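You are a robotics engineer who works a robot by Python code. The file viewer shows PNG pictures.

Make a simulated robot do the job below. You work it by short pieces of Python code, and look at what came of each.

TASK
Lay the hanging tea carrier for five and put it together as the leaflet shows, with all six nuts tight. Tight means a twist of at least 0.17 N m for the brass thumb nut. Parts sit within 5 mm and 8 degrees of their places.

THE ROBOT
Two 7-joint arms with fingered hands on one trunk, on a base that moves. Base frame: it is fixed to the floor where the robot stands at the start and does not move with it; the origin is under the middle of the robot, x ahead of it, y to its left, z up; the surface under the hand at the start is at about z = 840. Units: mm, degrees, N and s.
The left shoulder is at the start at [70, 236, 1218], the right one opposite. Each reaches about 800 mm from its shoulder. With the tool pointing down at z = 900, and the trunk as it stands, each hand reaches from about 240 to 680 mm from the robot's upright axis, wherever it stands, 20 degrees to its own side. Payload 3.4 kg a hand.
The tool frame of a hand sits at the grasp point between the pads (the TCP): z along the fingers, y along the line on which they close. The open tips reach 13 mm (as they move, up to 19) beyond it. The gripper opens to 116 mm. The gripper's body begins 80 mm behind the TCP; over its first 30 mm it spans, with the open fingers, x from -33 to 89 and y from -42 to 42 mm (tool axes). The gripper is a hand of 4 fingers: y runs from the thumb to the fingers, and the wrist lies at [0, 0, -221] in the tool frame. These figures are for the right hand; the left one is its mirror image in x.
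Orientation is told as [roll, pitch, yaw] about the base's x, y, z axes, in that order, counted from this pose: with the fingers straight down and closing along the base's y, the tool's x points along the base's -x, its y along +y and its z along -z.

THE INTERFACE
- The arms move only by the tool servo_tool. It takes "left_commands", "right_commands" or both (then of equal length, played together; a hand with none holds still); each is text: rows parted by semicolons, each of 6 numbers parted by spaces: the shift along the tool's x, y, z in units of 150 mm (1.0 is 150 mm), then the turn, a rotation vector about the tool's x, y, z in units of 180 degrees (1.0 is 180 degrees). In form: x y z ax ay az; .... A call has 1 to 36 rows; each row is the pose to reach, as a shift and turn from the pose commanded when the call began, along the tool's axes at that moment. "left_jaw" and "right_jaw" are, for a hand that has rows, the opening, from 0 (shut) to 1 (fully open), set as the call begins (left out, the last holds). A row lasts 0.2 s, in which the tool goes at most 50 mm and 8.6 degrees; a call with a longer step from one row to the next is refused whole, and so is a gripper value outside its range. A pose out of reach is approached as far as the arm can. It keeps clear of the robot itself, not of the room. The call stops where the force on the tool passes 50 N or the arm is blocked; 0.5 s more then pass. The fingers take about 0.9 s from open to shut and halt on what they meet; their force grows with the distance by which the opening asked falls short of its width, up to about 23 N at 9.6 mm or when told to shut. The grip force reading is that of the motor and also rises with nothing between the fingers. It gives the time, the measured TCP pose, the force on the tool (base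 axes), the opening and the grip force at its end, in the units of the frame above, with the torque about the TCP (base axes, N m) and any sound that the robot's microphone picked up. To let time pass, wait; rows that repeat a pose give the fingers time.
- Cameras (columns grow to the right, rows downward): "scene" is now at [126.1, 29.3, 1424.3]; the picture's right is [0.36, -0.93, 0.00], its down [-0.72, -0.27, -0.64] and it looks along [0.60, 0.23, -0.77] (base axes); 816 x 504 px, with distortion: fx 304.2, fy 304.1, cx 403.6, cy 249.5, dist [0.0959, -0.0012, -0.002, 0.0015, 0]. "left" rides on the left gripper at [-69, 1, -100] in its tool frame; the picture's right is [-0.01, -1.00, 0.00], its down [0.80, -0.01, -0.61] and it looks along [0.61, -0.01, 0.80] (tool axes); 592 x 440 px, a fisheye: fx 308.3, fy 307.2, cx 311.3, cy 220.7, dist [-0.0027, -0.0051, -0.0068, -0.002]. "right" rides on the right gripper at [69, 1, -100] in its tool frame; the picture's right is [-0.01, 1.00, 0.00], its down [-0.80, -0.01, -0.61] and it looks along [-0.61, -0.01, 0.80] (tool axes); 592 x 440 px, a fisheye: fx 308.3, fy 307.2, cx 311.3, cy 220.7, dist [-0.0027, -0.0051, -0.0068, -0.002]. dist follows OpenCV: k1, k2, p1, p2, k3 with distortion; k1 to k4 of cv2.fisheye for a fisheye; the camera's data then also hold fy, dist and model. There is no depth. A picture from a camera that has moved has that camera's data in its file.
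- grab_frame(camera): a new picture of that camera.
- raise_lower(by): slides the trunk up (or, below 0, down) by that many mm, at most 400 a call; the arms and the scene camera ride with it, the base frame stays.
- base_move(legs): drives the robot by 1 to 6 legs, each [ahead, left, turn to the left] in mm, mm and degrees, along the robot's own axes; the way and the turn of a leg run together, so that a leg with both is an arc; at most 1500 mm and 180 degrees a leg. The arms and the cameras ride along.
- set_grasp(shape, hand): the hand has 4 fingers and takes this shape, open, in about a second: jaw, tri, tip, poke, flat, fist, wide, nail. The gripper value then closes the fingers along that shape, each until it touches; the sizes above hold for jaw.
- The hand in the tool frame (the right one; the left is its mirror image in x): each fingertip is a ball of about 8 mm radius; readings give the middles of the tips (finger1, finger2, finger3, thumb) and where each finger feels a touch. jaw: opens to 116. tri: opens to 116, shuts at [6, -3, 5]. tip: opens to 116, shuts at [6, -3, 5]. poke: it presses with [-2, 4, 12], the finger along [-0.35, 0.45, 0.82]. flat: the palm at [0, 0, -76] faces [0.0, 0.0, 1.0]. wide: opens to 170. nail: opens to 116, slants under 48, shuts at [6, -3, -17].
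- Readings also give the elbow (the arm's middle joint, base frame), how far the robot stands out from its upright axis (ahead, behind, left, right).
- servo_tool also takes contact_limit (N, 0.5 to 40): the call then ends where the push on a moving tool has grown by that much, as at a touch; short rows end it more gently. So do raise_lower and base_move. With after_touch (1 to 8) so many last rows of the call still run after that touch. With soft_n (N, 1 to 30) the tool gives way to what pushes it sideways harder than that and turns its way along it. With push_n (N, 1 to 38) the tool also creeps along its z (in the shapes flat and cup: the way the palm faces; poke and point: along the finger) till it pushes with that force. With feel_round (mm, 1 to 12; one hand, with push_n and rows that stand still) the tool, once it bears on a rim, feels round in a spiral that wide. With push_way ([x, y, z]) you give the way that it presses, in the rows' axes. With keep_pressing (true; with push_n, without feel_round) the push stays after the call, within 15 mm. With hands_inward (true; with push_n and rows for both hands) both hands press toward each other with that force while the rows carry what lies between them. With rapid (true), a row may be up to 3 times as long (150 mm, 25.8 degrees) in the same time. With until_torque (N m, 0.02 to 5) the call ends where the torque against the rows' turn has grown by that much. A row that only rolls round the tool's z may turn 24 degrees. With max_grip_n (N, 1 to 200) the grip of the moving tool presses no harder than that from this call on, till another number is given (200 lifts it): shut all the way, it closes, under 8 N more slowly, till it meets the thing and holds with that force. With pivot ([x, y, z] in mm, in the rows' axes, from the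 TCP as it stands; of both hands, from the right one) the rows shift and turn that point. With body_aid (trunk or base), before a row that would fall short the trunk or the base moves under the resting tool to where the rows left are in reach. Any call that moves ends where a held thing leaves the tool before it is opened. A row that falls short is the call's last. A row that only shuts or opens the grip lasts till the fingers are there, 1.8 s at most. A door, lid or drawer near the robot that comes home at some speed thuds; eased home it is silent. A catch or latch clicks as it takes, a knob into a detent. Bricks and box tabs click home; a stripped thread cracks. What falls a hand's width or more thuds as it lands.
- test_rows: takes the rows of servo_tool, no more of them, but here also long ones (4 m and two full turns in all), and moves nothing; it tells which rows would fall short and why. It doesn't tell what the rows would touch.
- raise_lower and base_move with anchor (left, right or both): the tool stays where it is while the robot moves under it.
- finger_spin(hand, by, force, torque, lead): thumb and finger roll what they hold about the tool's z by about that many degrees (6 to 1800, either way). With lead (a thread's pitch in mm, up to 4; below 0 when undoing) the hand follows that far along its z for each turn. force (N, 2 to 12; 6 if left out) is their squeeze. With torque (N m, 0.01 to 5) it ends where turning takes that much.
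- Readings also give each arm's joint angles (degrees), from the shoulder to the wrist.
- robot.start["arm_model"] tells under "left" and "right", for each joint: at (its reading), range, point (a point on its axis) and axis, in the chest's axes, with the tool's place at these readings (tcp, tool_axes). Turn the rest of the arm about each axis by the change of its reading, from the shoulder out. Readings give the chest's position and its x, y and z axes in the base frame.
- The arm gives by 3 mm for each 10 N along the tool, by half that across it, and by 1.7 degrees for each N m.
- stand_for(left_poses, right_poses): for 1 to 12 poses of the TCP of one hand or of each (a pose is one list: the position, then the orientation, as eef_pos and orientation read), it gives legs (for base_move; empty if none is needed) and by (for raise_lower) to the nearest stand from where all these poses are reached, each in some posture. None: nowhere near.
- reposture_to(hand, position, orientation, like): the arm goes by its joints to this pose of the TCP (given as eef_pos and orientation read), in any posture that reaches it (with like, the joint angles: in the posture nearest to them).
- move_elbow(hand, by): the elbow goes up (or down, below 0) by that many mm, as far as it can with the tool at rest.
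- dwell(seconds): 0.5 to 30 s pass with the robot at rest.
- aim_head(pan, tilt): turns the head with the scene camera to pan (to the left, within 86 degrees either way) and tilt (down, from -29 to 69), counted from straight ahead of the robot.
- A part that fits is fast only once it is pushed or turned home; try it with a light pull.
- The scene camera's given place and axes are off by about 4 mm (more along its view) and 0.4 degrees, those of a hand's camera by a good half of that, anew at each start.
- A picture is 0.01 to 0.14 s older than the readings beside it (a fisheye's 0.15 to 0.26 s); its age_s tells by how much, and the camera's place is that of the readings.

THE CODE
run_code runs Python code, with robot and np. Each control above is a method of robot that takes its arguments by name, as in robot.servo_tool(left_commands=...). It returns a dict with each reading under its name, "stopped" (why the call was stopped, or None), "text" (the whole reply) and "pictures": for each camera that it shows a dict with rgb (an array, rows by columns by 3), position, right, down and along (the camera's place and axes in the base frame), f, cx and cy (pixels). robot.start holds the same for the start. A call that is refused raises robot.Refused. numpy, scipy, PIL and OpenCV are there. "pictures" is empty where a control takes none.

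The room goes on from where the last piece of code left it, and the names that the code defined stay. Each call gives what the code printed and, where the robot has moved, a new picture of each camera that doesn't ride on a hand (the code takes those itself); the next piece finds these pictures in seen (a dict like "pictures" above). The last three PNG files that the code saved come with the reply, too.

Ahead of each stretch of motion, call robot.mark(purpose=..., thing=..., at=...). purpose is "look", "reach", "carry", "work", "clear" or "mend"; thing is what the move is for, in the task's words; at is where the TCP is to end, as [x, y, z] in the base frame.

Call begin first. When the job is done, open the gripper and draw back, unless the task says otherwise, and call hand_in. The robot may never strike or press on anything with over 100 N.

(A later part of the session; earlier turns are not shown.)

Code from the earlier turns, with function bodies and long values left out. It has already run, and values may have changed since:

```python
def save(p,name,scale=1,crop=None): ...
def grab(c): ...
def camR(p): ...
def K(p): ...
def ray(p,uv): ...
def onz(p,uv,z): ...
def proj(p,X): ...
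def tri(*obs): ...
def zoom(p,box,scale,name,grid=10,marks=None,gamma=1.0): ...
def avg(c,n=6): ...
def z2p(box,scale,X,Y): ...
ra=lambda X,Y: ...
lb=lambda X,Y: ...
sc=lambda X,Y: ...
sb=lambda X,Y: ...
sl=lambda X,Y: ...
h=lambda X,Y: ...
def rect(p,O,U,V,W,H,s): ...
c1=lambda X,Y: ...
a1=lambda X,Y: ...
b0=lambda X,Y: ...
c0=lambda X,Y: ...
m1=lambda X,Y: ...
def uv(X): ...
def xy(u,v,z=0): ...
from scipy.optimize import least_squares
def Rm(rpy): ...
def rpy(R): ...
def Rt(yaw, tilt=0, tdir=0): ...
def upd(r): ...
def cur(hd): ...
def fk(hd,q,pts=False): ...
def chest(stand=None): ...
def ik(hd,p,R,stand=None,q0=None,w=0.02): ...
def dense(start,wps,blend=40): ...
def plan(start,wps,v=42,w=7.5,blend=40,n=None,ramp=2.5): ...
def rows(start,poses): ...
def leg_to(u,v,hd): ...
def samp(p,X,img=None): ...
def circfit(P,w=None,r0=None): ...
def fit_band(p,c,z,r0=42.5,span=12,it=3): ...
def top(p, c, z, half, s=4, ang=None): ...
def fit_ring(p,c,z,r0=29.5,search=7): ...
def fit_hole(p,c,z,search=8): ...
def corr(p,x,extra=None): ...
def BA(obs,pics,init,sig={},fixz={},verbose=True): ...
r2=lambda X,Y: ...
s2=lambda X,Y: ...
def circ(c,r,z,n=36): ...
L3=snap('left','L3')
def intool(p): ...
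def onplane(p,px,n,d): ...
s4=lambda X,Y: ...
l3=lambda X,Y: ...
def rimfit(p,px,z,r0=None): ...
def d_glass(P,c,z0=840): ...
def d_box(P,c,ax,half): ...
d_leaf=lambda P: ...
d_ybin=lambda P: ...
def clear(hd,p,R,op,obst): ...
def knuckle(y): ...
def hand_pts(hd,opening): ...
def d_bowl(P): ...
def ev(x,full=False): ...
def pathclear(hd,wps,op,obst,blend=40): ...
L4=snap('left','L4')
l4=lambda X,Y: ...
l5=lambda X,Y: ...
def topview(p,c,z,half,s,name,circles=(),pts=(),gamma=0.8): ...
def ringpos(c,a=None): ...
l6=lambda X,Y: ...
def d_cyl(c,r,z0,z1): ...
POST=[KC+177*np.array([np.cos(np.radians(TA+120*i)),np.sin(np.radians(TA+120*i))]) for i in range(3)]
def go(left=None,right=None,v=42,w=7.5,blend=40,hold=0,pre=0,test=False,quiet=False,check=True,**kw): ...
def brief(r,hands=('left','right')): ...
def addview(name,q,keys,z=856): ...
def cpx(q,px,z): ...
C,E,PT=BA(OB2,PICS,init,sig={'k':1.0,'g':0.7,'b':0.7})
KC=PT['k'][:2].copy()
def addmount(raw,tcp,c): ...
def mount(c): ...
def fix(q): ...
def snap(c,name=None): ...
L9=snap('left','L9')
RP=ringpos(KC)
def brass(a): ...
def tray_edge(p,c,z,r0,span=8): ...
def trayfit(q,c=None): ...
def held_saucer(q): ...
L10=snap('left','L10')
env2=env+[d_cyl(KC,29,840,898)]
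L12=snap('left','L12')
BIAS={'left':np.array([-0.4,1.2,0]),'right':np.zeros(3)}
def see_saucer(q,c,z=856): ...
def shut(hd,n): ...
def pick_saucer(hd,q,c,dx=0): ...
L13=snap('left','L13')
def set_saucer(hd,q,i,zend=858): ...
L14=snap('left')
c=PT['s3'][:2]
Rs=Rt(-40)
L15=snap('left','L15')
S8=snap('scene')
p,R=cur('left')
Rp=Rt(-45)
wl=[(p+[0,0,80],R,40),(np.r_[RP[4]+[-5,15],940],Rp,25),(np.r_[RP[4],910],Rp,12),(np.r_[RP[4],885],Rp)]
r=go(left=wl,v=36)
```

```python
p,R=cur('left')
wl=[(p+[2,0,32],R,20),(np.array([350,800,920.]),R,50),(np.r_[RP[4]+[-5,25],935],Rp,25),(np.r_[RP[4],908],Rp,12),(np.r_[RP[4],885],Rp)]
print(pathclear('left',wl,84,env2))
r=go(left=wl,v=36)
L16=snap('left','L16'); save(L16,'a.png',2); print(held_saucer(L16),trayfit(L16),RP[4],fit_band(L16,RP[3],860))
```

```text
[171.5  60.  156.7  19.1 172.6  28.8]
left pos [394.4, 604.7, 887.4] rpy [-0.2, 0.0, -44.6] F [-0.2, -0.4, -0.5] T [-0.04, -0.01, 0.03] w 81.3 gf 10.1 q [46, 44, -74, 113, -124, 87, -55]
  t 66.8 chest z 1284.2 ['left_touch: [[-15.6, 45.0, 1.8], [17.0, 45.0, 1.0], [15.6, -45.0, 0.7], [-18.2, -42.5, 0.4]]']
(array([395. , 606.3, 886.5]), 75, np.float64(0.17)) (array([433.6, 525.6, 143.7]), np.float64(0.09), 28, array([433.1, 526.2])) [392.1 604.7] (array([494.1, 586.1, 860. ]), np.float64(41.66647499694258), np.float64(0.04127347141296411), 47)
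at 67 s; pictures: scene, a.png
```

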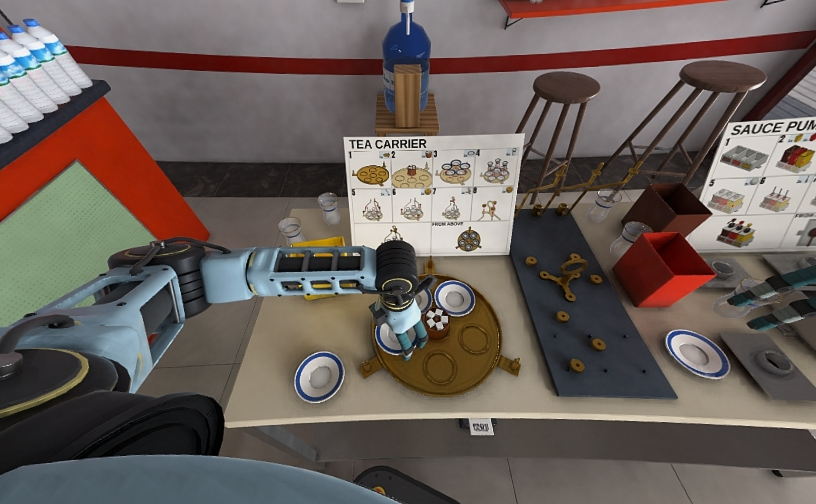

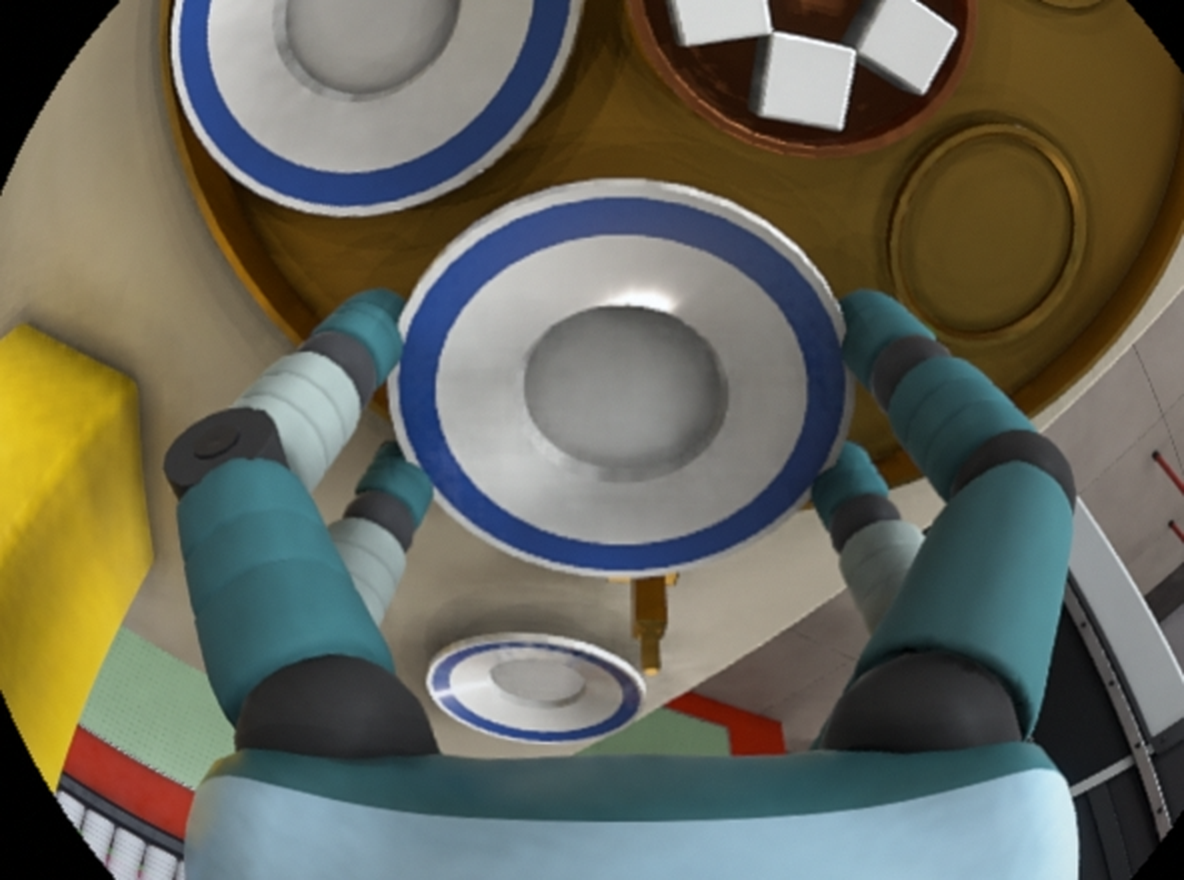

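```python
def set_by(hd,d,zend=858):
    p,R=cur(hd); t=p[:2]+d
    return go(**{hd:[(np.r_[t,p[2]-10],R,6),(np.r_[t,zend],R)]},v=9,contact_limit=3)
r=set_by('left',np.array([-0.2,-3.8]),zend=856)
assert r['stopped'] and r['left_eef_pos'][2]<862.5
p,R=cur('left'); c=PT['s1'][:2]; Rs=Rt(0)
wl=[(p+[0,0,62],R,25),(np.array([345,700,925.]),Rt(-20),40),(np.r_[c+[4,0],885],Rs)]
print(pathclear('left',wl,98,env2))
robot.mark(purpose='reach',thing='fourth saucer (after letting go of the third)',at=[*c,858])
go(left=wl,test=True)
```

```text
left pos [392.2, 601.8, 860.8] rpy [-0.1, 0.0, -44.6] F [0.2, 0.0, -1.3] T [0.04, -0.07, 0.0] w 82.3 gf 10.0 q [44, 42, -76, 109, -127, 84, -56]
  t 69.1 chest z 1284.2 ['left_touch: [[-16.2, 45.2, -0.6], [17.0, 44.6, -0.5], [15.3, -44.5, 0.7], [-17.1, -42.8, 0.6]]', "stopped in row 7 (left hand): the force on the tool changed by as much as was asked; the commanded pose now lies on the row's line, as far along as the tool got"]
[163.2  87.7 145.5  -1.6 166.6  25.6]
10 rows: every row is in reach
left fingertips at the last pose, as now bent (base frame): [[321.0, 802.0, 879.0], [283.0, 802.0, 879.0], [283.0, 703.0, 879.0], [321.0, 704.0, 879.0]]
at 69 s; pictures: scene
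```

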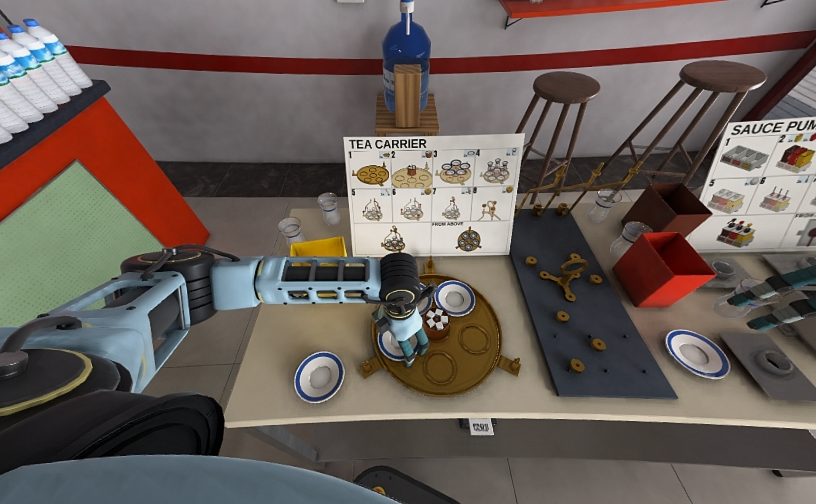

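```python
Rs=Rt(-10)
wl=[(p+[0,0,66],R,25),(np.array([325,742,925.]),Rs,20),(np.r_[c+[4,0],885],Rs)]
print(pathclear('left',wl,98,env2))
r=go(left=wl,pre=2,left_jaw=97/116)
L17=snap('left','L17'); S9=snap('scene'); print(fit_band(S9,RP[4],860),RP[4],trayfit(S9))
r=pick_saucer('left',L17,c)
assert 78<r['left_grip_width']<90
p,R=cur('left'); Rp=Rt(26.7)
wl=[(p+[2,0,35],R,18),(np.array([345,725,930.]),Rt(-5),30),(np.r_[RP[0]+[0,40],935],Rp,30),(np.r_[RP[0],912],Rp,12),(np.r_[RP[0],885],Rp)]
ps,rs=dense(cur('left'),wl); print(pathclear('left',wl,84,env2), 'saucer-post',min(max(np.hypot(*(q[:2]-POST[1]))-55,q[2]-19-897) for q in ps),'saucer-bowl',min(max(np.hypot(*(q[:2]-KC))-77,q[2]-19-897) for q in ps))
go(left=wl,v=36,test=True)
```

```text
[163.2  87.6 145.5   6.3 166.6  25.6]
left pos [302.7, 753.2, 884.0] rpy [-0.2, 0.0, -10.2] F [-1.3, 0.5, -0.4] T [-0.01, 0.01, -0.03] w 98.9 gf 0.1 q [28, 81, -72, 139, -130, 70, -23]
  t 72.6 chest z 1284.4 []
(array([391.8, 604. , 860. ]), np.float64(41.625541321945676), np.float64(0.14630177841682368), 82) [392.1 604.7] (array([430.6, 528.6, 142.8]), np.float64(0.34), 116, array([430.8, 529.1]))
saucer [295.9 750.9 852.8]
left pos [296.7, 750.5, 857.1] rpy [-0.2, 0.0, -10.2] F [0.2, 0.0, -0.5] T [0.0, 0.01, -0.02] w 98.9 gf 0.0 q [26, 77, -74, 135, -135, 68, -21]
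  t 73.7 chest z 1284.4 []
left pos [296.5, 750.5, 856.9] rpy [-0.2, 0.0, -10.2] F [-0.3, -0.5, -0.6] T [0.01, -0.02, 0.02] w 86.9 gf 9.8 q [26, 77, -74, 135, -135, 68, -21]
  t 75.0 chest z 1284.4 ['left_touch: [[-16.7, 44.7, -0.3], [15.2, 44.7, 0.6], [17.1, -44.1, 1.2], [-18.0, -46.0, -0.1]]']
  tips [[-18.6, 49.6, 5.5], [19.0, 48.7, 3.9], [18.6, -50.3, 5.0], [-18.8, -51.8, 5.6]]
[238.8  86.4 185.9   9.   80.8  24. ] saucer-post 6.814200087325176 saucer-bowl 7.5162324039953035
13 rows: every row is in reach
left fingertips at the last pose, as now bent (base frame): [[340.0, 568.0, 879.0], [306.0, 550.0, 879.0], [351.0, 462.0, 879.0], [385.0, 477.0, 879.0]]
at 75 s; pictures: scene
```

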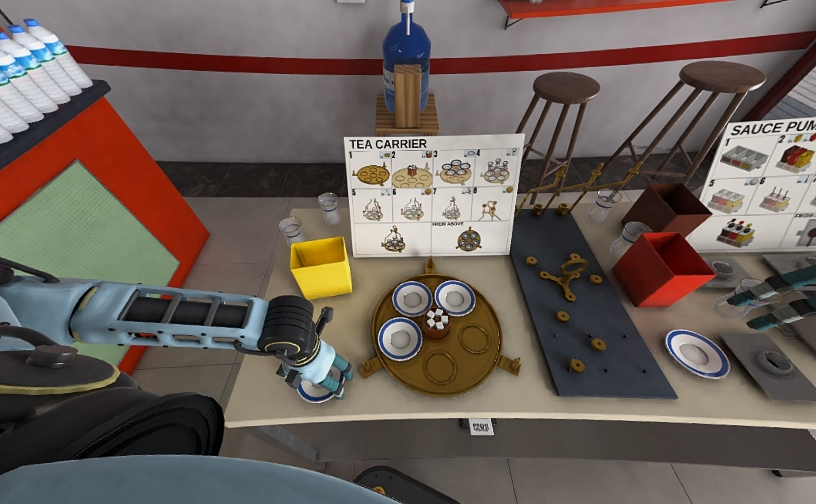

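```python
wl=[(p+[2,0,36],R,16),(np.array([352,745,936.]),Rt(-5),28),(np.r_[RP[0]+[0,45],940],Rp,30),(np.r_[RP[0],912],Rp,12),(np.r_[RP[0],885],Rp)]
ps,rs=dense(cur('left'),wl); print(pathclear('left',wl,84,env2), 'saucer-post',min(max(np.hypot(*(q[:2]-POST[1]))-55,q[2]-19-897) for q in ps))
ra_=np.array([8.0,-68,0]); ra_/=np.linalg.norm(ra_); rb_=np.cross([0,0,1],ra_)
d_rbin=lambda P:d_box(P,np.array([544,46,906.])+rb_*57,[ra_,rb_,[0,0,1]],np.array([36,58,66]))
GR1=np.array([559.,-89]); 
envR=[d_rbin,lambda P:d_glass(P,GR1)]
R5=Rt(-82); c5=PT['s5'][:2]
wr=[(np.r_[c5+[-12,-10],985],Rt(-70),40),(np.r_[c5,890]-R5[:,0]*15,R5)]
print(pathclear('right',wr,108,envR))
robot.mark(purpose='carry',thing='fourth saucer',at=[*RP[0],861])
r=go(left=wl,right=wr,v=36,right_jaw=106/116); print(r['right_fingertips'])
L18=snap('left','L18'); save(L18,'a.png',2); print(held_saucer(L18),trayfit(L18),RP[0],fit_band(L18,RP[4],860))
R6=snap('right','R6'); save(R6,'b.png',2); print(fit_band(R6,c5,856))
```

```text
[235.6  80.1 185.9  10.7  80.8  24.7] saucer-post 18.234837003504722
[27.9 58.3]
left pos [344.8, 515.2, 883.4] rpy [0.0, -0.3, 26.6] F [-0.4, -0.6, -1.4] T [0.0, 0.04, -0.03] w 85.3 gf 9.9 q [41, 25, -74, 108, -134, 96, 24]
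right pos [449.9, 6.1, 890.0] rpy [-0.3, 0.1, -81.5] F [0.7, 0.6, 0.4] T [0.01, 0.01, -0.01] w 106.9 gf 0.1 q [69, 37, -84, 33, 86, -73, -27]
  t 79.3 chest z 1285.8 ['left_touch: [[-16.4, 44.7, 0.6], [16.1, 43.4, 0.5], [16.9, -44.2, 0.6], [-18.4, -46.5, -0.2]]']
[[19.0, 61.3, 5.5], [-18.4, 60.9, 4.9], [-19.5, -61.0, 5.0], [18.3, -61.4, 5.2]]
(array([347.1, 517. , 882.7]), 85, np.float64(0.13)) (array([430.9, 527.6, 143.7]), np.float64(0.06), 25, array([430.3, 527.3])) [346.  515.4] (array([391.3, 604.1, 860. ]), np.float64(41.77474482391394), np.float64(0.07044123158306093), 50)
(array([449.4,  19.3, 856. ]), np.float64(42.12795953587848), np.float64(0.06789577721111684), 90)
at 79 s; pictures: scene, a.png, b.png
```

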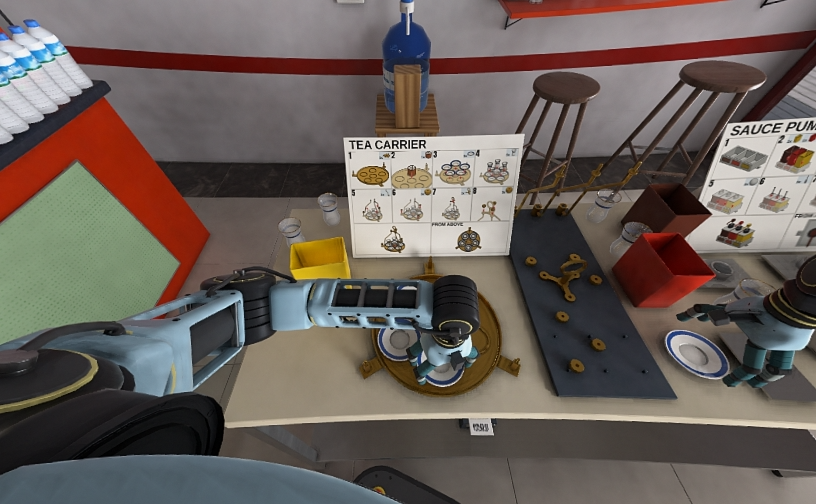

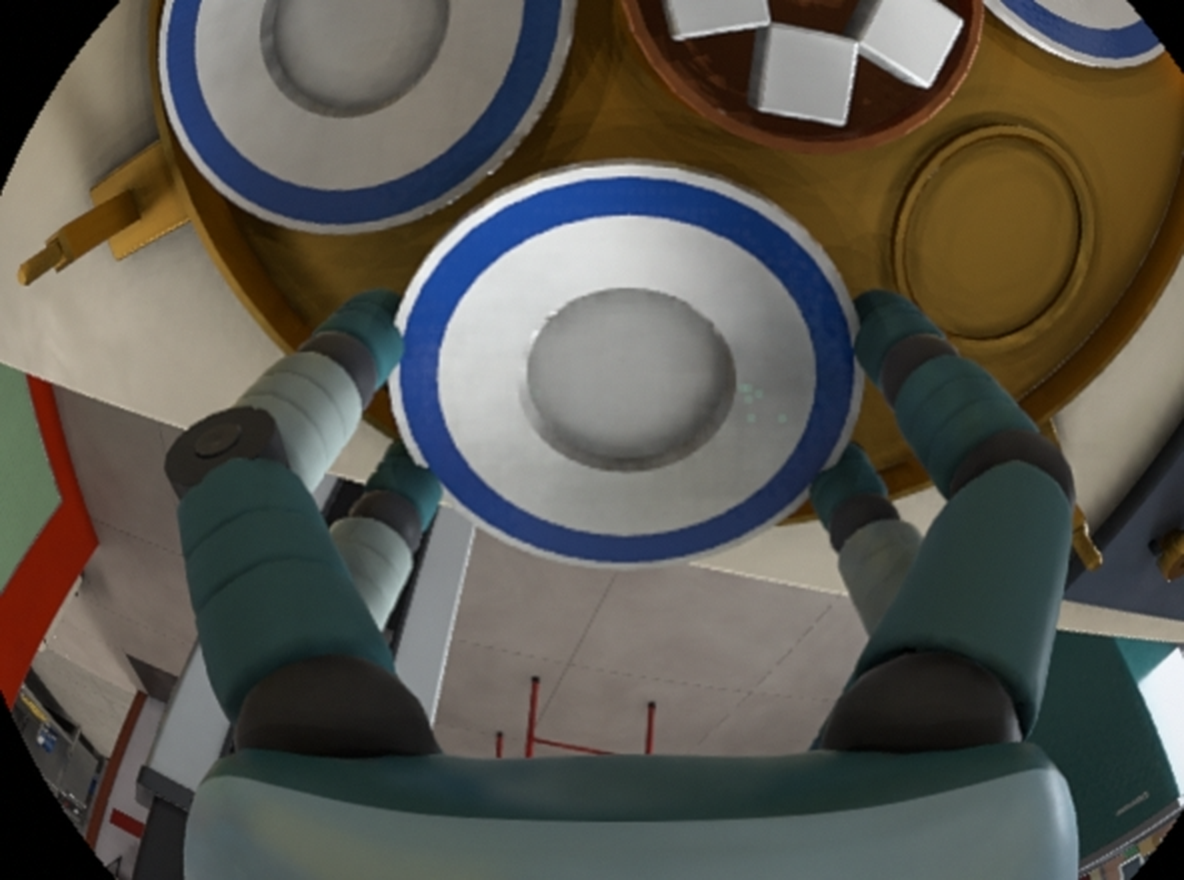

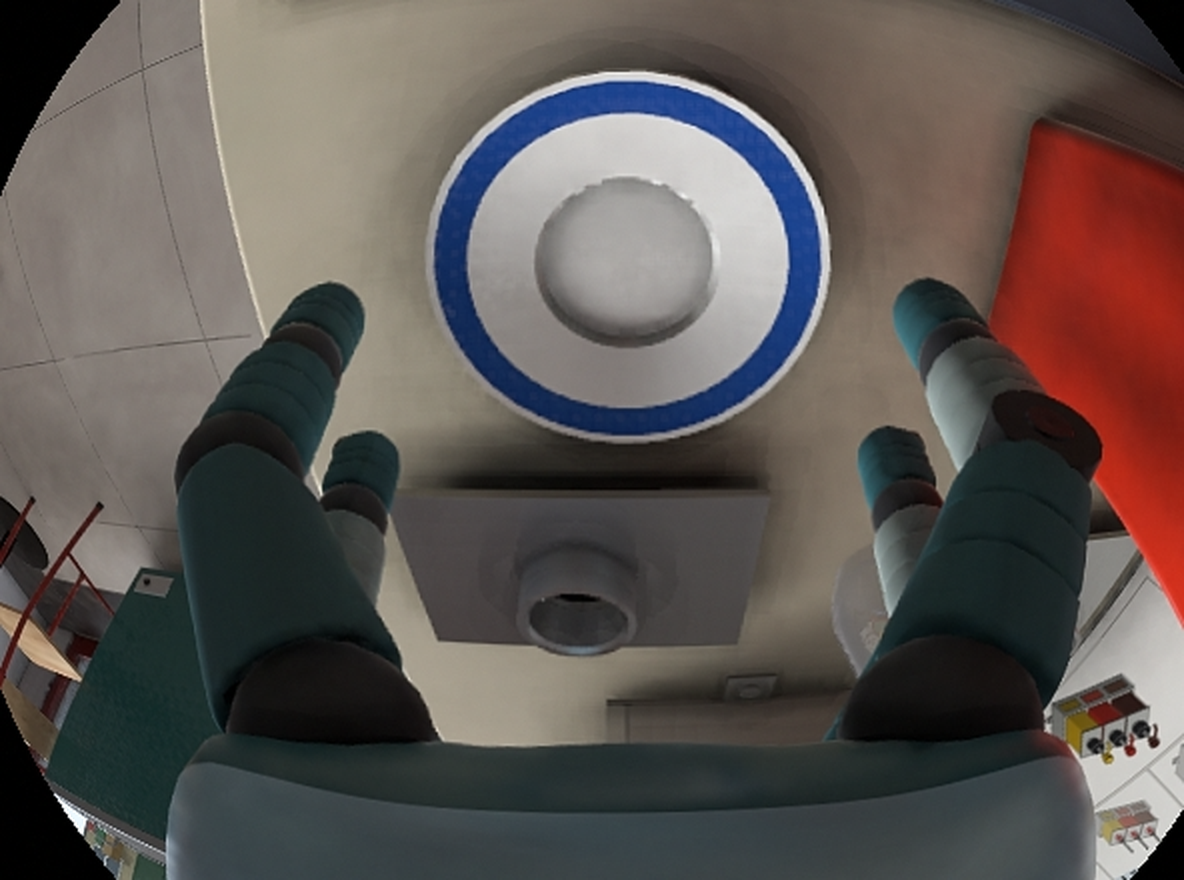

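```python
r=set_by('left',np.array([-1.6,-2.4]),zend=856)
assert r['stopped'] and r['left_eef_pos'][2]<862.5
# plan for the left glass L1
GL1=np.array([630.5,918.8]); GL2=np.array([737.5,852.0])
for yaw,tilt,td in [(8,12,15),(15,14,15),(30,14,20),(30,14,30),(45,14,20),(-20,14,0),(60,10,20)]:
    R=Rt(yaw,tilt,td); p=np.r_[GL1,897]-R[:,2]*5
    print(yaw,tilt,td,np.min([clear('left',p-R[:,2]*s,R,66,[lambda P:d_glass(P,GL1),lambda P:d_glass(P,GL2),d_leaf,d_ybin]) for s in(0,10,20,30,45,60)],0),ik('left',p,R)[0].round(),round(R[2,1],2))
```

```text
left pos [344.7, 512.6, 859.5] rpy [-0.1, -0.3, 26.6] F [0.4, 1.2, -1.3] T [0.01, 0.01, 0.0] w 85.1 gf 10.3 q [40, 24, -75, 104, -136, 92, 24]
  t 81.5 chest z 1285.8 ['left_touch: [[-16.5, 45.1, -0.1], [16.5, 43.6, 0.5], [16.9, -43.7, 0.6], [-17.6, -46.1, -0.2]]', "stopped in row 6 (left hand): the force on the tool changed by as much as was asked; the commanded pose now lies on the row's line, as far along as the tool got"]
8 12 15 [ 6.5 51.7 85.5 46. ] [  48.   60.  -57.   66. -113.   67.  -65.] 0.03
15 14 15 [ 6.8 48.6 87.4 40.3] [  47.   61.  -58.   68. -114.   65.  -55.] -0.0
30 14 20 [ 6.1 42.8 82.5 37.2] [  47.   60.  -57.   68. -116.   66.  -40.] -0.04
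30 14 30 [ 6.8 41.5 80.4 37.1] [  48.   59.  -58.   68. -118.   68.  -38.] -0.0
45 14 20 [ 4.4 42.8 83.5 39.7] [  46.   60.  -55.   68. -116.   67.  -25.] -0.1
-20 14 0 [ 4.9 73.3 89.2 31.2] [  46.   62.  -57.   67. -109.   63.  -94.] 0.08
60 10 20 [ 5.2 45.4 89.6 52.3] [  47.   57.  -52.   62. -115.   71.  -15.] -0.11
at 81 s; pictures: scene
```

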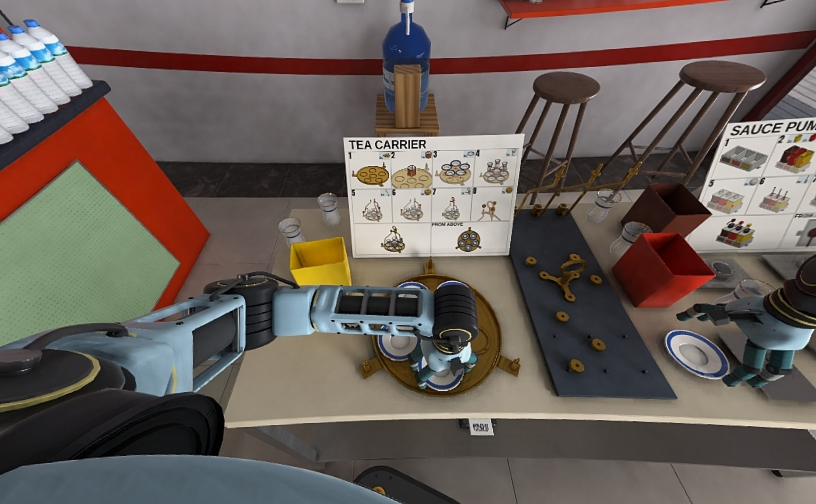

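```python
RG1=Rt(15,5,15); print(ik('left',np.r_[GL1,900],RG1))
p,R=cur('left'); pr,Rr=cur('right')
s=see_saucer(R6,c5); print(s); t5=s-Rr[:,0]*14; t5[2]=0.5*(s[2]+2.3)+0.5*858
wl=[(p+[0,0,85],R,45),(xy(270,720,1030),Rt(20,3,15),100),(xy(405,815,1015),RG1,30),(np.r_[GL1,965]-RG1[:,2]*[70,70,0],RG1)]
envG=env2+[lambda P:d_glass(P,GL1),lambda P:d_glass(P,GL2)]
print(pathclear('left',wl,98,envG))
wr=[(t5+[0,0,14],Rr,8),(t5,Rr)]
robot.mark(purpose='reach',thing='fifth saucer (right hand); first glass (left hand, after letting go of the fourth saucer)',at=list(t5))
r=go(left=wl,right=wr,pre=2,left_jaw=97/116)
r=shut('right',10)
R7=snap('right','R7'); save(R7,'a.png',2); print(see_saucer(R7,t5,855))
L19=snap('left','L19'); save(L19,'b.png',2)
S10=snap('scene'); print(fit_band(S10,RP[0],860),RP[0],trayfit(S10))
```

```text
(array([  51.7,   52.6,  -54.5,   53. , -111.8,   74.9,  -65.7]), 0.031933586982506965)
[449.3  19.8 857.1]
[ 88.3  32.1 162.3  66.2  73.2  30.1  39.2  56. ]
left pos [621.4, 916.1, 963.9] rpy [0.2, -4.8, 15.2] F [-0.1, -0.2, -0.2] T [0.03, 0.0, 0.01] w 97.4 gf 0.1 q [54, 61, -53, 67, -110, 83, -60]
right pos [451.3, 7.6, 860.3] rpy [-0.3, 0.0, -81.5] F [0.6, 0.4, 1.0] T [0.0, -0.01, 0.0] w 106.9 gf 0.1 q [63, 24, -40, 13, 48, -74, -38]
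  t 88.2 chest z 1285.7 []
right pos [451.4, 6.0, 859.6] rpy [-0.3, 0.0, -81.5] F [0.3, 0.8, -0.7] T [-0.01, -0.01, -0.05] w 91.1 gf 8.2 q [63, 24, -40, 13, 48, -74, -38]
  t 89.8 chest z 1285.7 ['right_touch: [-, [-14.1, 37.7, 3.0], [-15.6, -38.7, 2.4], -]']
  tips [[18.8, 54.9, 5.5], [-19.7, 43.5, 4.6], [-18.9, -46.0, 4.8], [19.9, -58.0, 5.4]]
[450.9  19.2 856.4]
(array([346.6, 515. , 860. ]), np.float64(41.621967121401894), np.float64(0.11497477535424849), 90) [346.  515.4] (array([430.5, 528. , 142.4]), np.float64(0.39), 110, array([430.9, 528.8]))
at 90 s; pictures: scene, a.png, b.png
```

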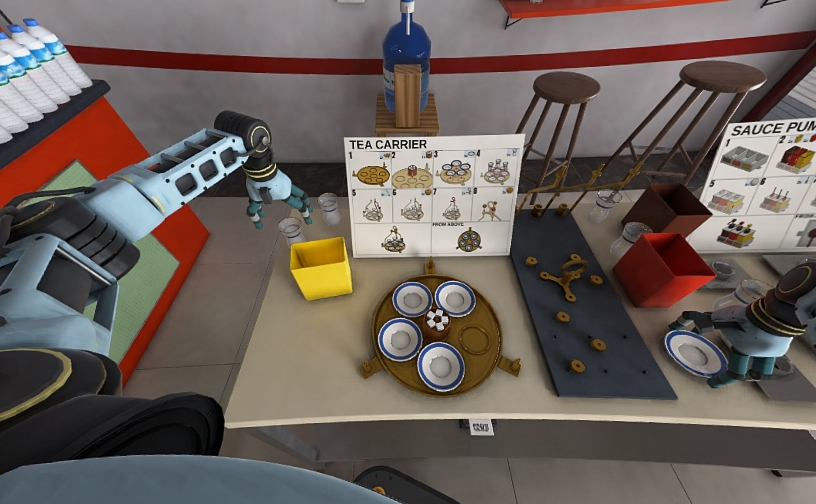

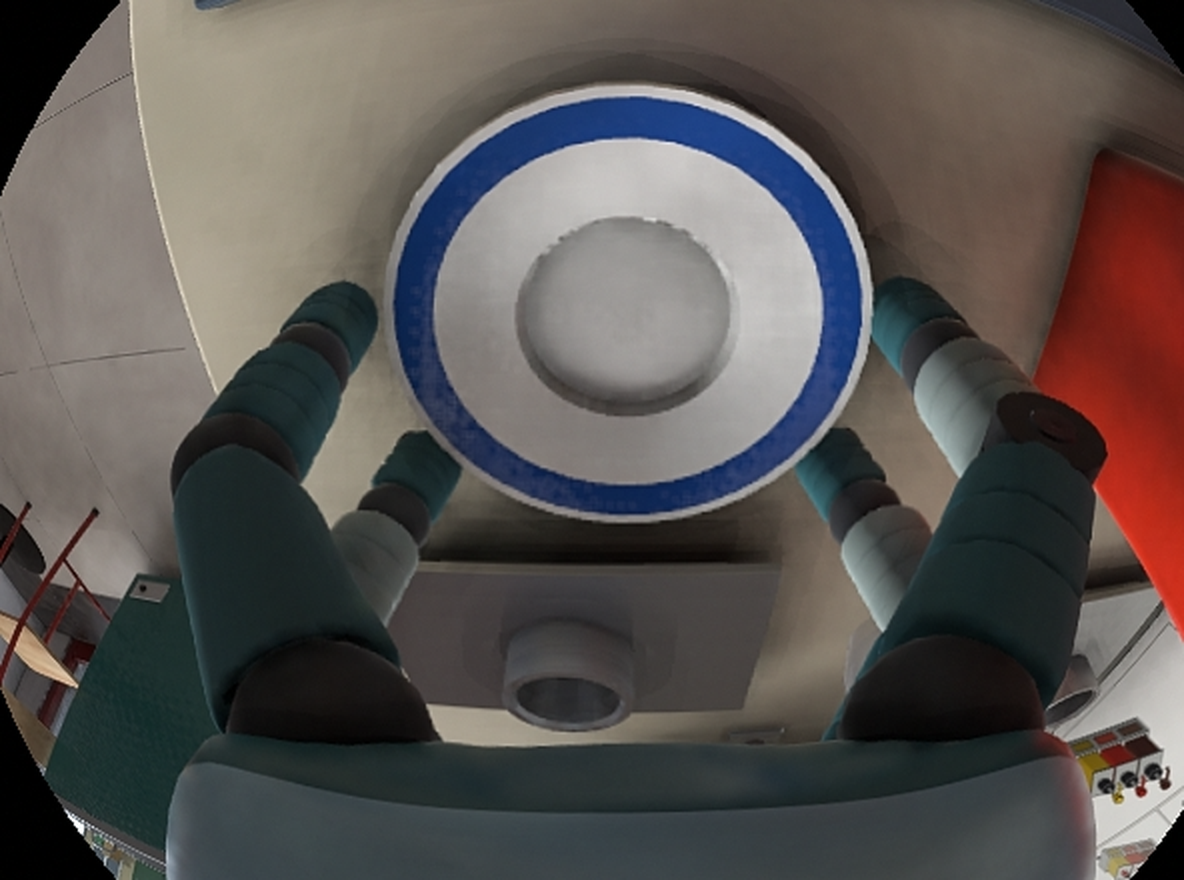

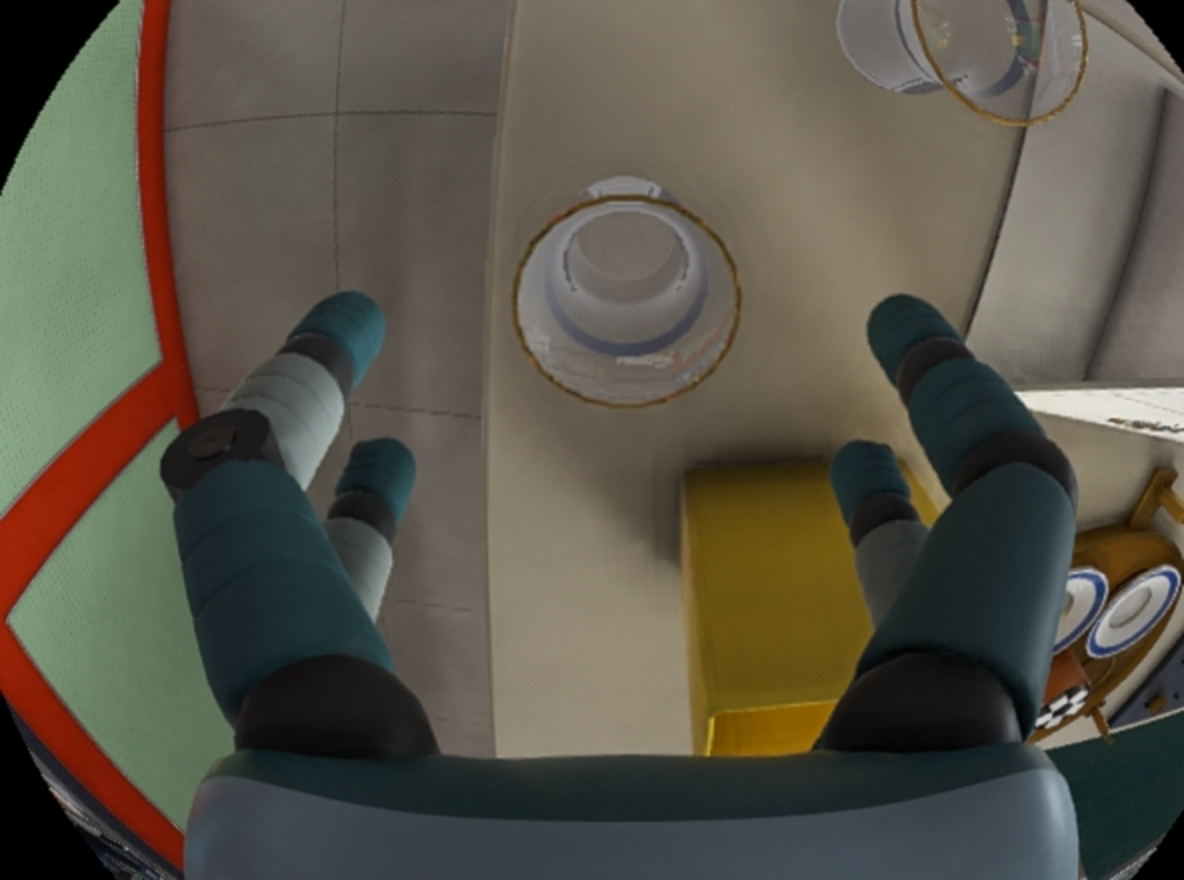

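```python
r=upd(robot.servo_tool(right_commands='0 0 0 0 0 0; 0 0 0 0 0 0',right_jaw=0.0,max_grip_n=14)); brief(r,['right']); print(r['right_fingertips'])
R7=snap('right','R7'); save(R7,'a.png',2); print(see_saucer(R7,t5,855))
```

```text
right pos [451.3, 6.0, 859.6] rpy [-0.3, 0.0, -81.5] F [-0.2, -0.3, 0.8] T [0.04, 0.02, -0.03] w 79.7 gf 13.7 q [63, 24, -40, 13, 48, -74, -38]
  t 90.8 chest z 1285.7 ['right_touch: [[19.4, 46.4, 1.6], [-15.9, 30.6, 0.7], [-15.2, -31.8, 2.1], [19.3, -49.2, 1.3]]']
[[18.2, 50.7, 5.0], [-19.0, 33.1, 5.6], [-18.6, -34.3, 4.6], [19.0, -54.2, 5.4]]
Traceback (most recent call last):
  File "code49", line 3, in <module>
    R7=snap('right','R7'); save(R7,'a.png',2); print(see_saucer(R7,t5,855))
                                                     ~~~~~~~~~~^^^^^^^^^^^
  File "code40", line 4, in see_saucer
    f=fit_band(q,c,z); o=np.array(q['position']); return o+(f[0]-o)*41.8/f[1]-q['tcp'][1]@BIAS[q['cam']]
                                                            ~^^^
TypeError: 'NoneType' object is not subscriptable
at 91 s; pictures: scene, a.png
```

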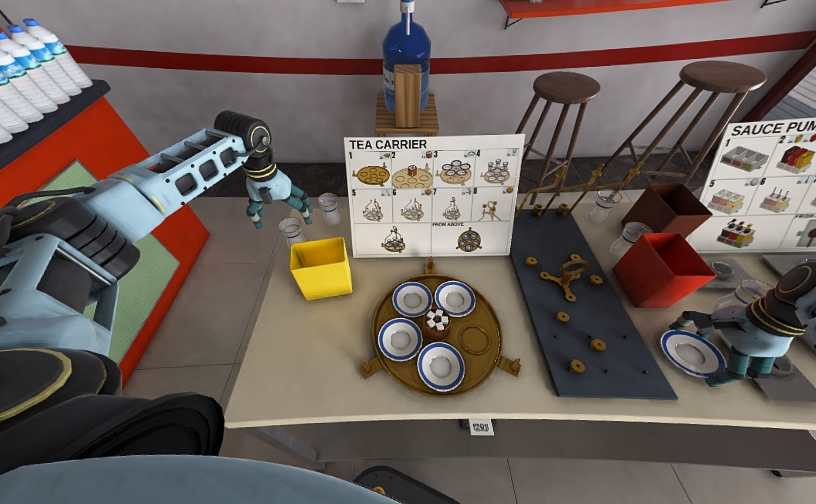

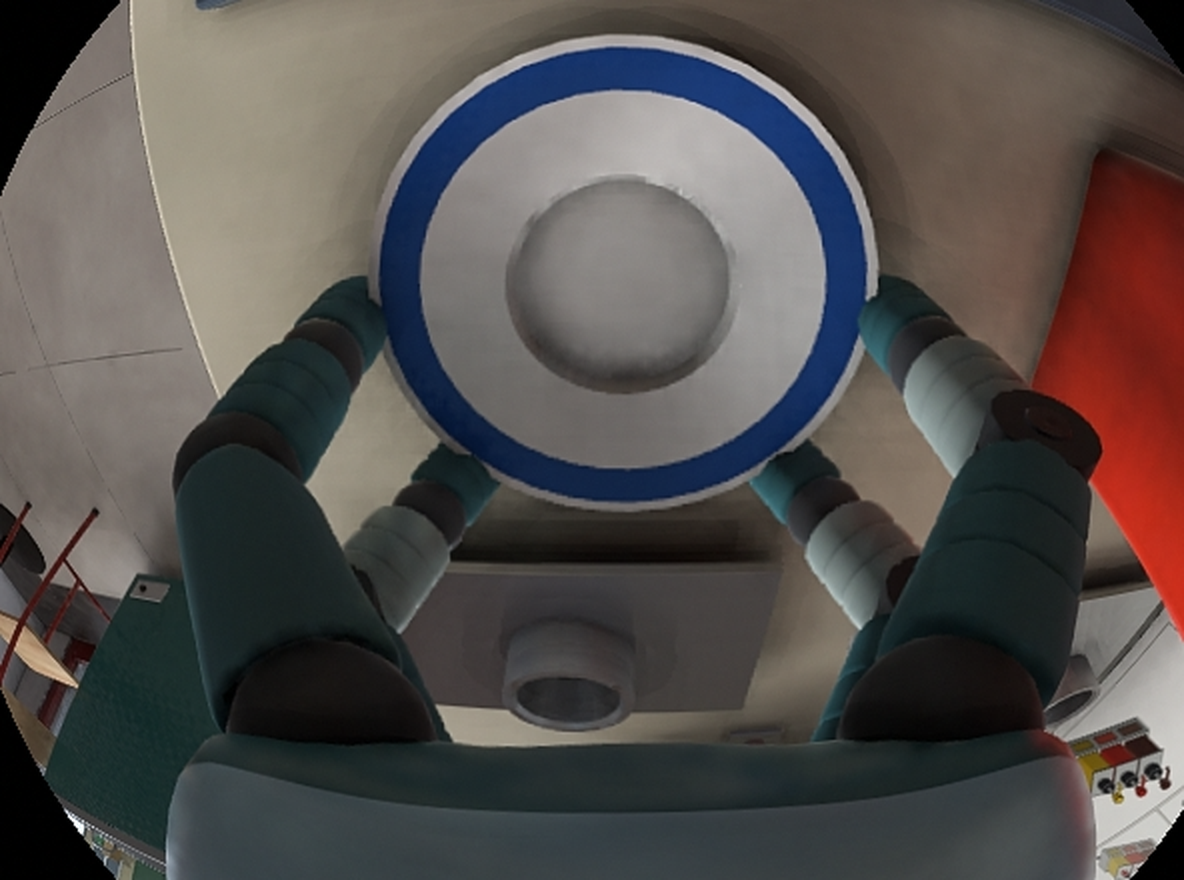

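```python
def held_tool(q,guess):
    T=intool(q); Tq=dict(T)
    # work in a flipped tool frame so that the band lies in a z plane
    f=fit_band(Tq,guess,2.0); o=np.array(T['position']); return o+(f[0]-o)*41.8/f[1],f[3],round(f[2],2)
print(held_tool(R7,(22,-1)))
p,R=cur('right')
robot.mark(purpose='carry',thing='fifth saucer',at=[*(RP[1]+[-3,-22]),863])
r=go(right=[(p+[-2,3,22],R)],v=12); print(r['right_fingertips'])
R8=snap('right','R8'); print(held_tool(R8,(22,-1))); save(R8,'a.png',2)
```

```text
(array([21.1,  0.9, -0.1]), 87, np.float64(0.57))
right pos [450.0, 7.5, 879.9] rpy [-0.3, 0.0, -81.5] F [0.1, 0.9, 0.3] T [-0.04, -0.01, 0.01] w 79.7 gf 14.0 q [56, 30, -38, 31, 48, -81, -32]
  t 92.7 chest z 1285.9 ['right_touch: [[18.7, 46.4, 1.5], [-15.2, 30.1, 1.4], [-14.8, -32.6, 2.0], [18.8, -48.9, 2.3]]']
[[18.2, 50.7, 5.0], [-19.0, 33.1, 5.6], [-18.6, -34.3, 4.6], [19.0, -54.2, 5.4]]
(array([21.2,  0.7, -0.1]), 87, np.float64(0.54))
at 93 s; pictures: scene, a.png
```

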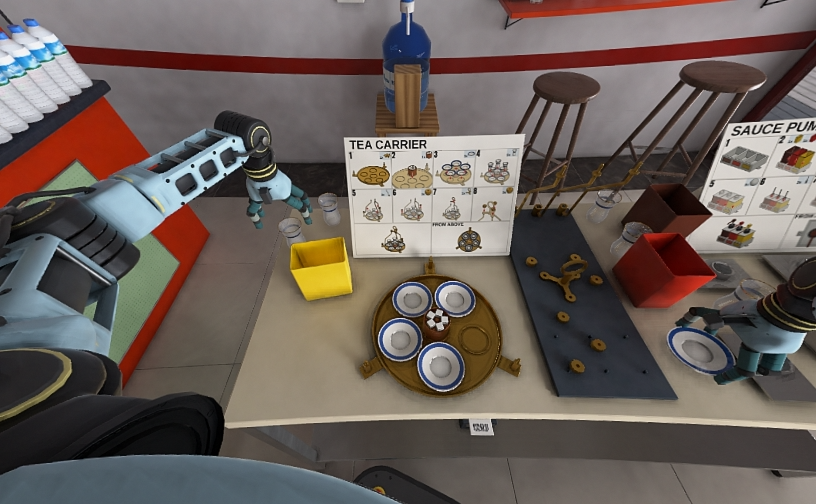

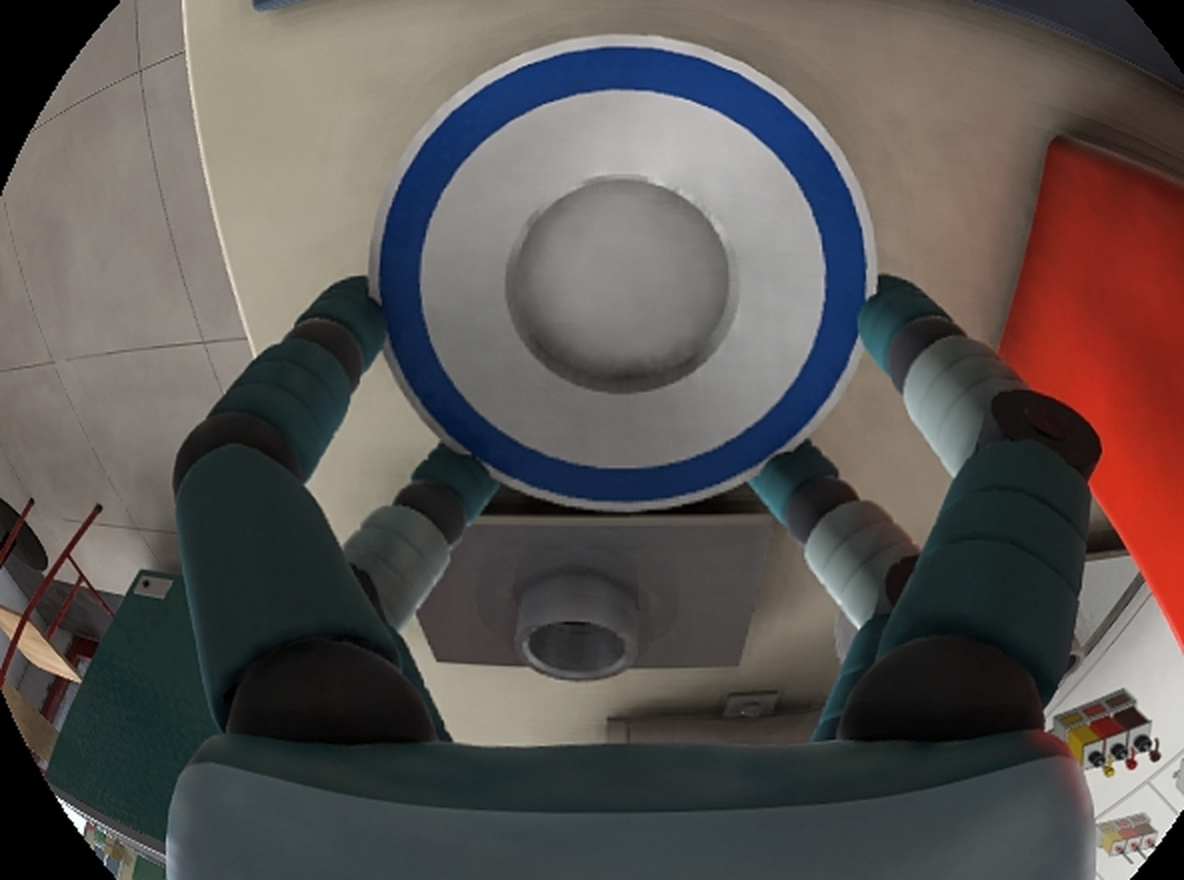

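```python
def band_px(p,c,z,r=41.8,span=11):
    a=np.asarray(p['rgb'],float); bl=np.clip((a[...,2]-a[...,0])/(a[...,2]+a[...,0]+20)-0.15,0,1)*(a[...,2]>50)
    th=np.radians(np.arange(0,360,4)); rr=r+np.arange(-span,span+.01,0.25)
    X=np.stack([c[0]+np.cos(th)[:,None]*rr,c[1]+np.sin(th)[:,None]*rr,np.full((len(th),len(rr)),z)],-1)
    s=samp(p,X,bl)[...,0]; ok=np.isfinite(s).all(1); s=np.nan_to_num(s); ok&=(s.max(1)>0.12)&(s[:,0]<0.05)&(s[:,-1]<0.05)
    rc=(s[ok]*rr).sum(1)/s[ok].sum(1)
    return proj(p,np.c_[c[0]+np.cos(th[ok])*rc,c[1]+np.sin(th[ok])*rc,np.full(ok.sum(),z)])
def circle3d(p,px,c0,r,n0=(0,0,1),wn=0.0):
    D=ray(p,px); o=np.array(p['position'],float)
    def nn(x): n=np.array(n0,float)+np.array([x[3],x[4],0]); return n/np.linalg.norm(n)
    def f(x):
        n=nn(x); t=((x[:3]-o)@n)/(D@n); return np.r_[np.linalg.norm(o+D*t[:,None]-x[:3],axis=1)-r,wn*x[3:]]
    s=least_squares(f,np.r_[c0,0,0],loss='soft_l1',f_scale=0.3); return s.x[:3],nn(s.x),np.median(abs(s.fun))
T=intool(R8); c,n,e=circle3d(T,band_px(T,(21,0),1),(21,0,1),41.8); print('right held',c,np.round(n,3).tolist(),e)
for q in (L9,L10,L13,L18):
    T=intool(fix(q)); c_,n_,e=circle3d(T,band_px(T,(0,0),2),(0,0,2),41.8); print('left held',c_,np.round(n_,3).tolist(),round(e,2))
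c_,n_,e=circle3d(R6,band_px(R6,c5,856),np.r_[c5,856],41.8); print('table',c_,np.round(n_,3).tolist(),e)
def gold_px(p,c,z,r=27.5,span=7):
    a=np.asarray(p['rgb'],float); g=np.clip(brass(a)-0.22,0,1)*(a[...,0]>55)
    th=np.radians(np.arange(0,360,4)); rr=r+np.arange(-span,span+.01,0.2)
    X=np.stack([c[0]+np.cos(th)[:,None]*rr,c[1]+np.sin(th)[:,None]*rr,np.full((len(th),len(rr)),z)],-1)
    s=samp(p,X,g)[...,0]; ok=np.isfinite(s).all(1); s=np.nan_to_num(s); ok&=(s.max(1)>0.08)&(s[:,:3].max(1)<0.03)&(s[:,-3:].max(1)<0.03)&((s>0.03).sum(1)<25)
    rc=(s[ok]*rr).sum(1)/s[ok].sum(1)
    return proj(p,np.c_[c[0]+np.cos(th[ok])*rc,c[1]+np.sin(th[ok])*rc,np.full(ok.sum(),z)])
for q in (L19,fix(L4),fix(L3)):
    for g in (GL1,GL2):
        px=gold_px(q,g,926)
        if len(px)>20: print(len(px),[rimfit(q,px,z)[0] for z in(923,926,929)])
```

```text
right held [21.8  0.4  1.3] [-0.076, 0.005, 0.997] 0.04971402829418281
left held [-0.6  1.3  2.2] [-0.002, -0.001, 1.0] 0.06
left held [-0.7  1.4  1.9] [-0.004, -0.001, 1.0] 0.06
left held [1.2 1.4 1.6] [-0.011, 0.001, 1.0] 0.06
left held [-3.   0.4  0.2] [-0.003, 0.01, 1.0] 0.06
table [449.3  19.8 856.9] [0.0, 0.009, 1.0] 0.06365512011964825
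78 [array([629.5, 918.7,  28.5]), array([630.6, 919. ,  27.9]), array([631.7, 919.3,  27.4])]
32 [array([738.8, 849.2,  28.2]), array([737.6, 850.9,  27.6]), array([736.5, 852.6,  27. ])]
63 [array([627.9, 918.7,  28.3]), array([629. , 918. ,  27.5]), array([630.1, 917.3,  26.7])]
52 [array([738.6, 851.7,  28.4]), array([736.6, 852.8,  27.6]), array([734.6, 854. ,  26.9])]
34 [array([630.3, 922.7,  28.5]), array([631.2, 921.5,  28.1]), array([632. , 920.3,  27.6])]
25 [array([739.8, 852.7,  28.5]), array([738.7, 852.7,  28. ]), array([737.7, 852.7,  27.5])]
at 93 s; pictures: none, as the robot has not moved
```

```python
p,R=cur('right'); Rp=Rt(-99.3); t1=np.r_[RP[1],0]-Rp@np.array([20.7,0.4,0])
wr=[(p+[-8,10,55],R,30),(np.r_[t1[:2]+[0,-25],940],Rp,30),(np.r_[t1[:2],912],Rp,12),(np.r_[t1[:2],886],Rp)]
print(pathclear('right',wr,80,env2+envR))
g=np.r_[630.4,918.9,895]-RG1@BIAS['left']; tg=g-RG1[:,2]*5
wl=[(tg-RG1[:,2]*40,RG1,15),(tg,RG1)]
print(pathclear('left',wl,76,envG))
r=go(left=wl,right=wr,v=34,left_jaw=76/116)
R9=snap('right','R9'); save(R9,'a.png',2)
T=intool(R9); c,n,e=circle3d(T,band_px(T,(21,0),1),(21,0,1),41.8); print('held',c,np.round(n,3).tolist(),e)
print(trayfit(R9),[fit_band(R9,RP[i],860) for i in (0,2)])
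L20=snap('left','L20'); save(L20,'b.png',2)
```

```text
[176.8 236.3 165.4 195.5  28.4  62.3  30.8  59.7]
[ 85.1  52.5 288.8 343.5 541.2 344.2  11.1  42.9]
left pos [631.0, 919.1, 901.4] rpy [-0.1, -5.0, 14.9] F [0.1, 0.4, -0.1] T [0.01, 0.01, 0.02] w 76.1 gf 0.1 q [52, 54, -55, 55, -111, 75, -65]
right pos [414.7, 423.5, 885.0] rpy [0.1, -0.1, -99.5] F [0.5, -0.4, -1.3] T [-0.01, 0.03, 0.02] w 78.7 gf 14.3 q [36, 11, -54, 87, 35, -100, 48]
  t 97.6 chest z 1286.8 ['right_touch: [[18.1, 47.1, 1.0], [-15.1, 29.8, 0.3], [-15.7, -31.2, -0.1], [18.5, -47.5, 1.0]]']
held [22.   1.1  1.7] [-0.12, -0.003, 0.993] 0.06585313028197959
(array([433.8, 527.4, 144. ]), np.float64(0.06), 21, array([433.6, 526.4])) [(array([348.5, 514.3, 860. ]), np.float64(41.714803715410554), np.float64(0.06101574664298681), 54), (array([509.7, 487.3, 860. ]), np.float64(42.118972932271824), np.float64(0.04743442174830648), 53)]
at 98 s; pictures: scene, a.png, b.png
```

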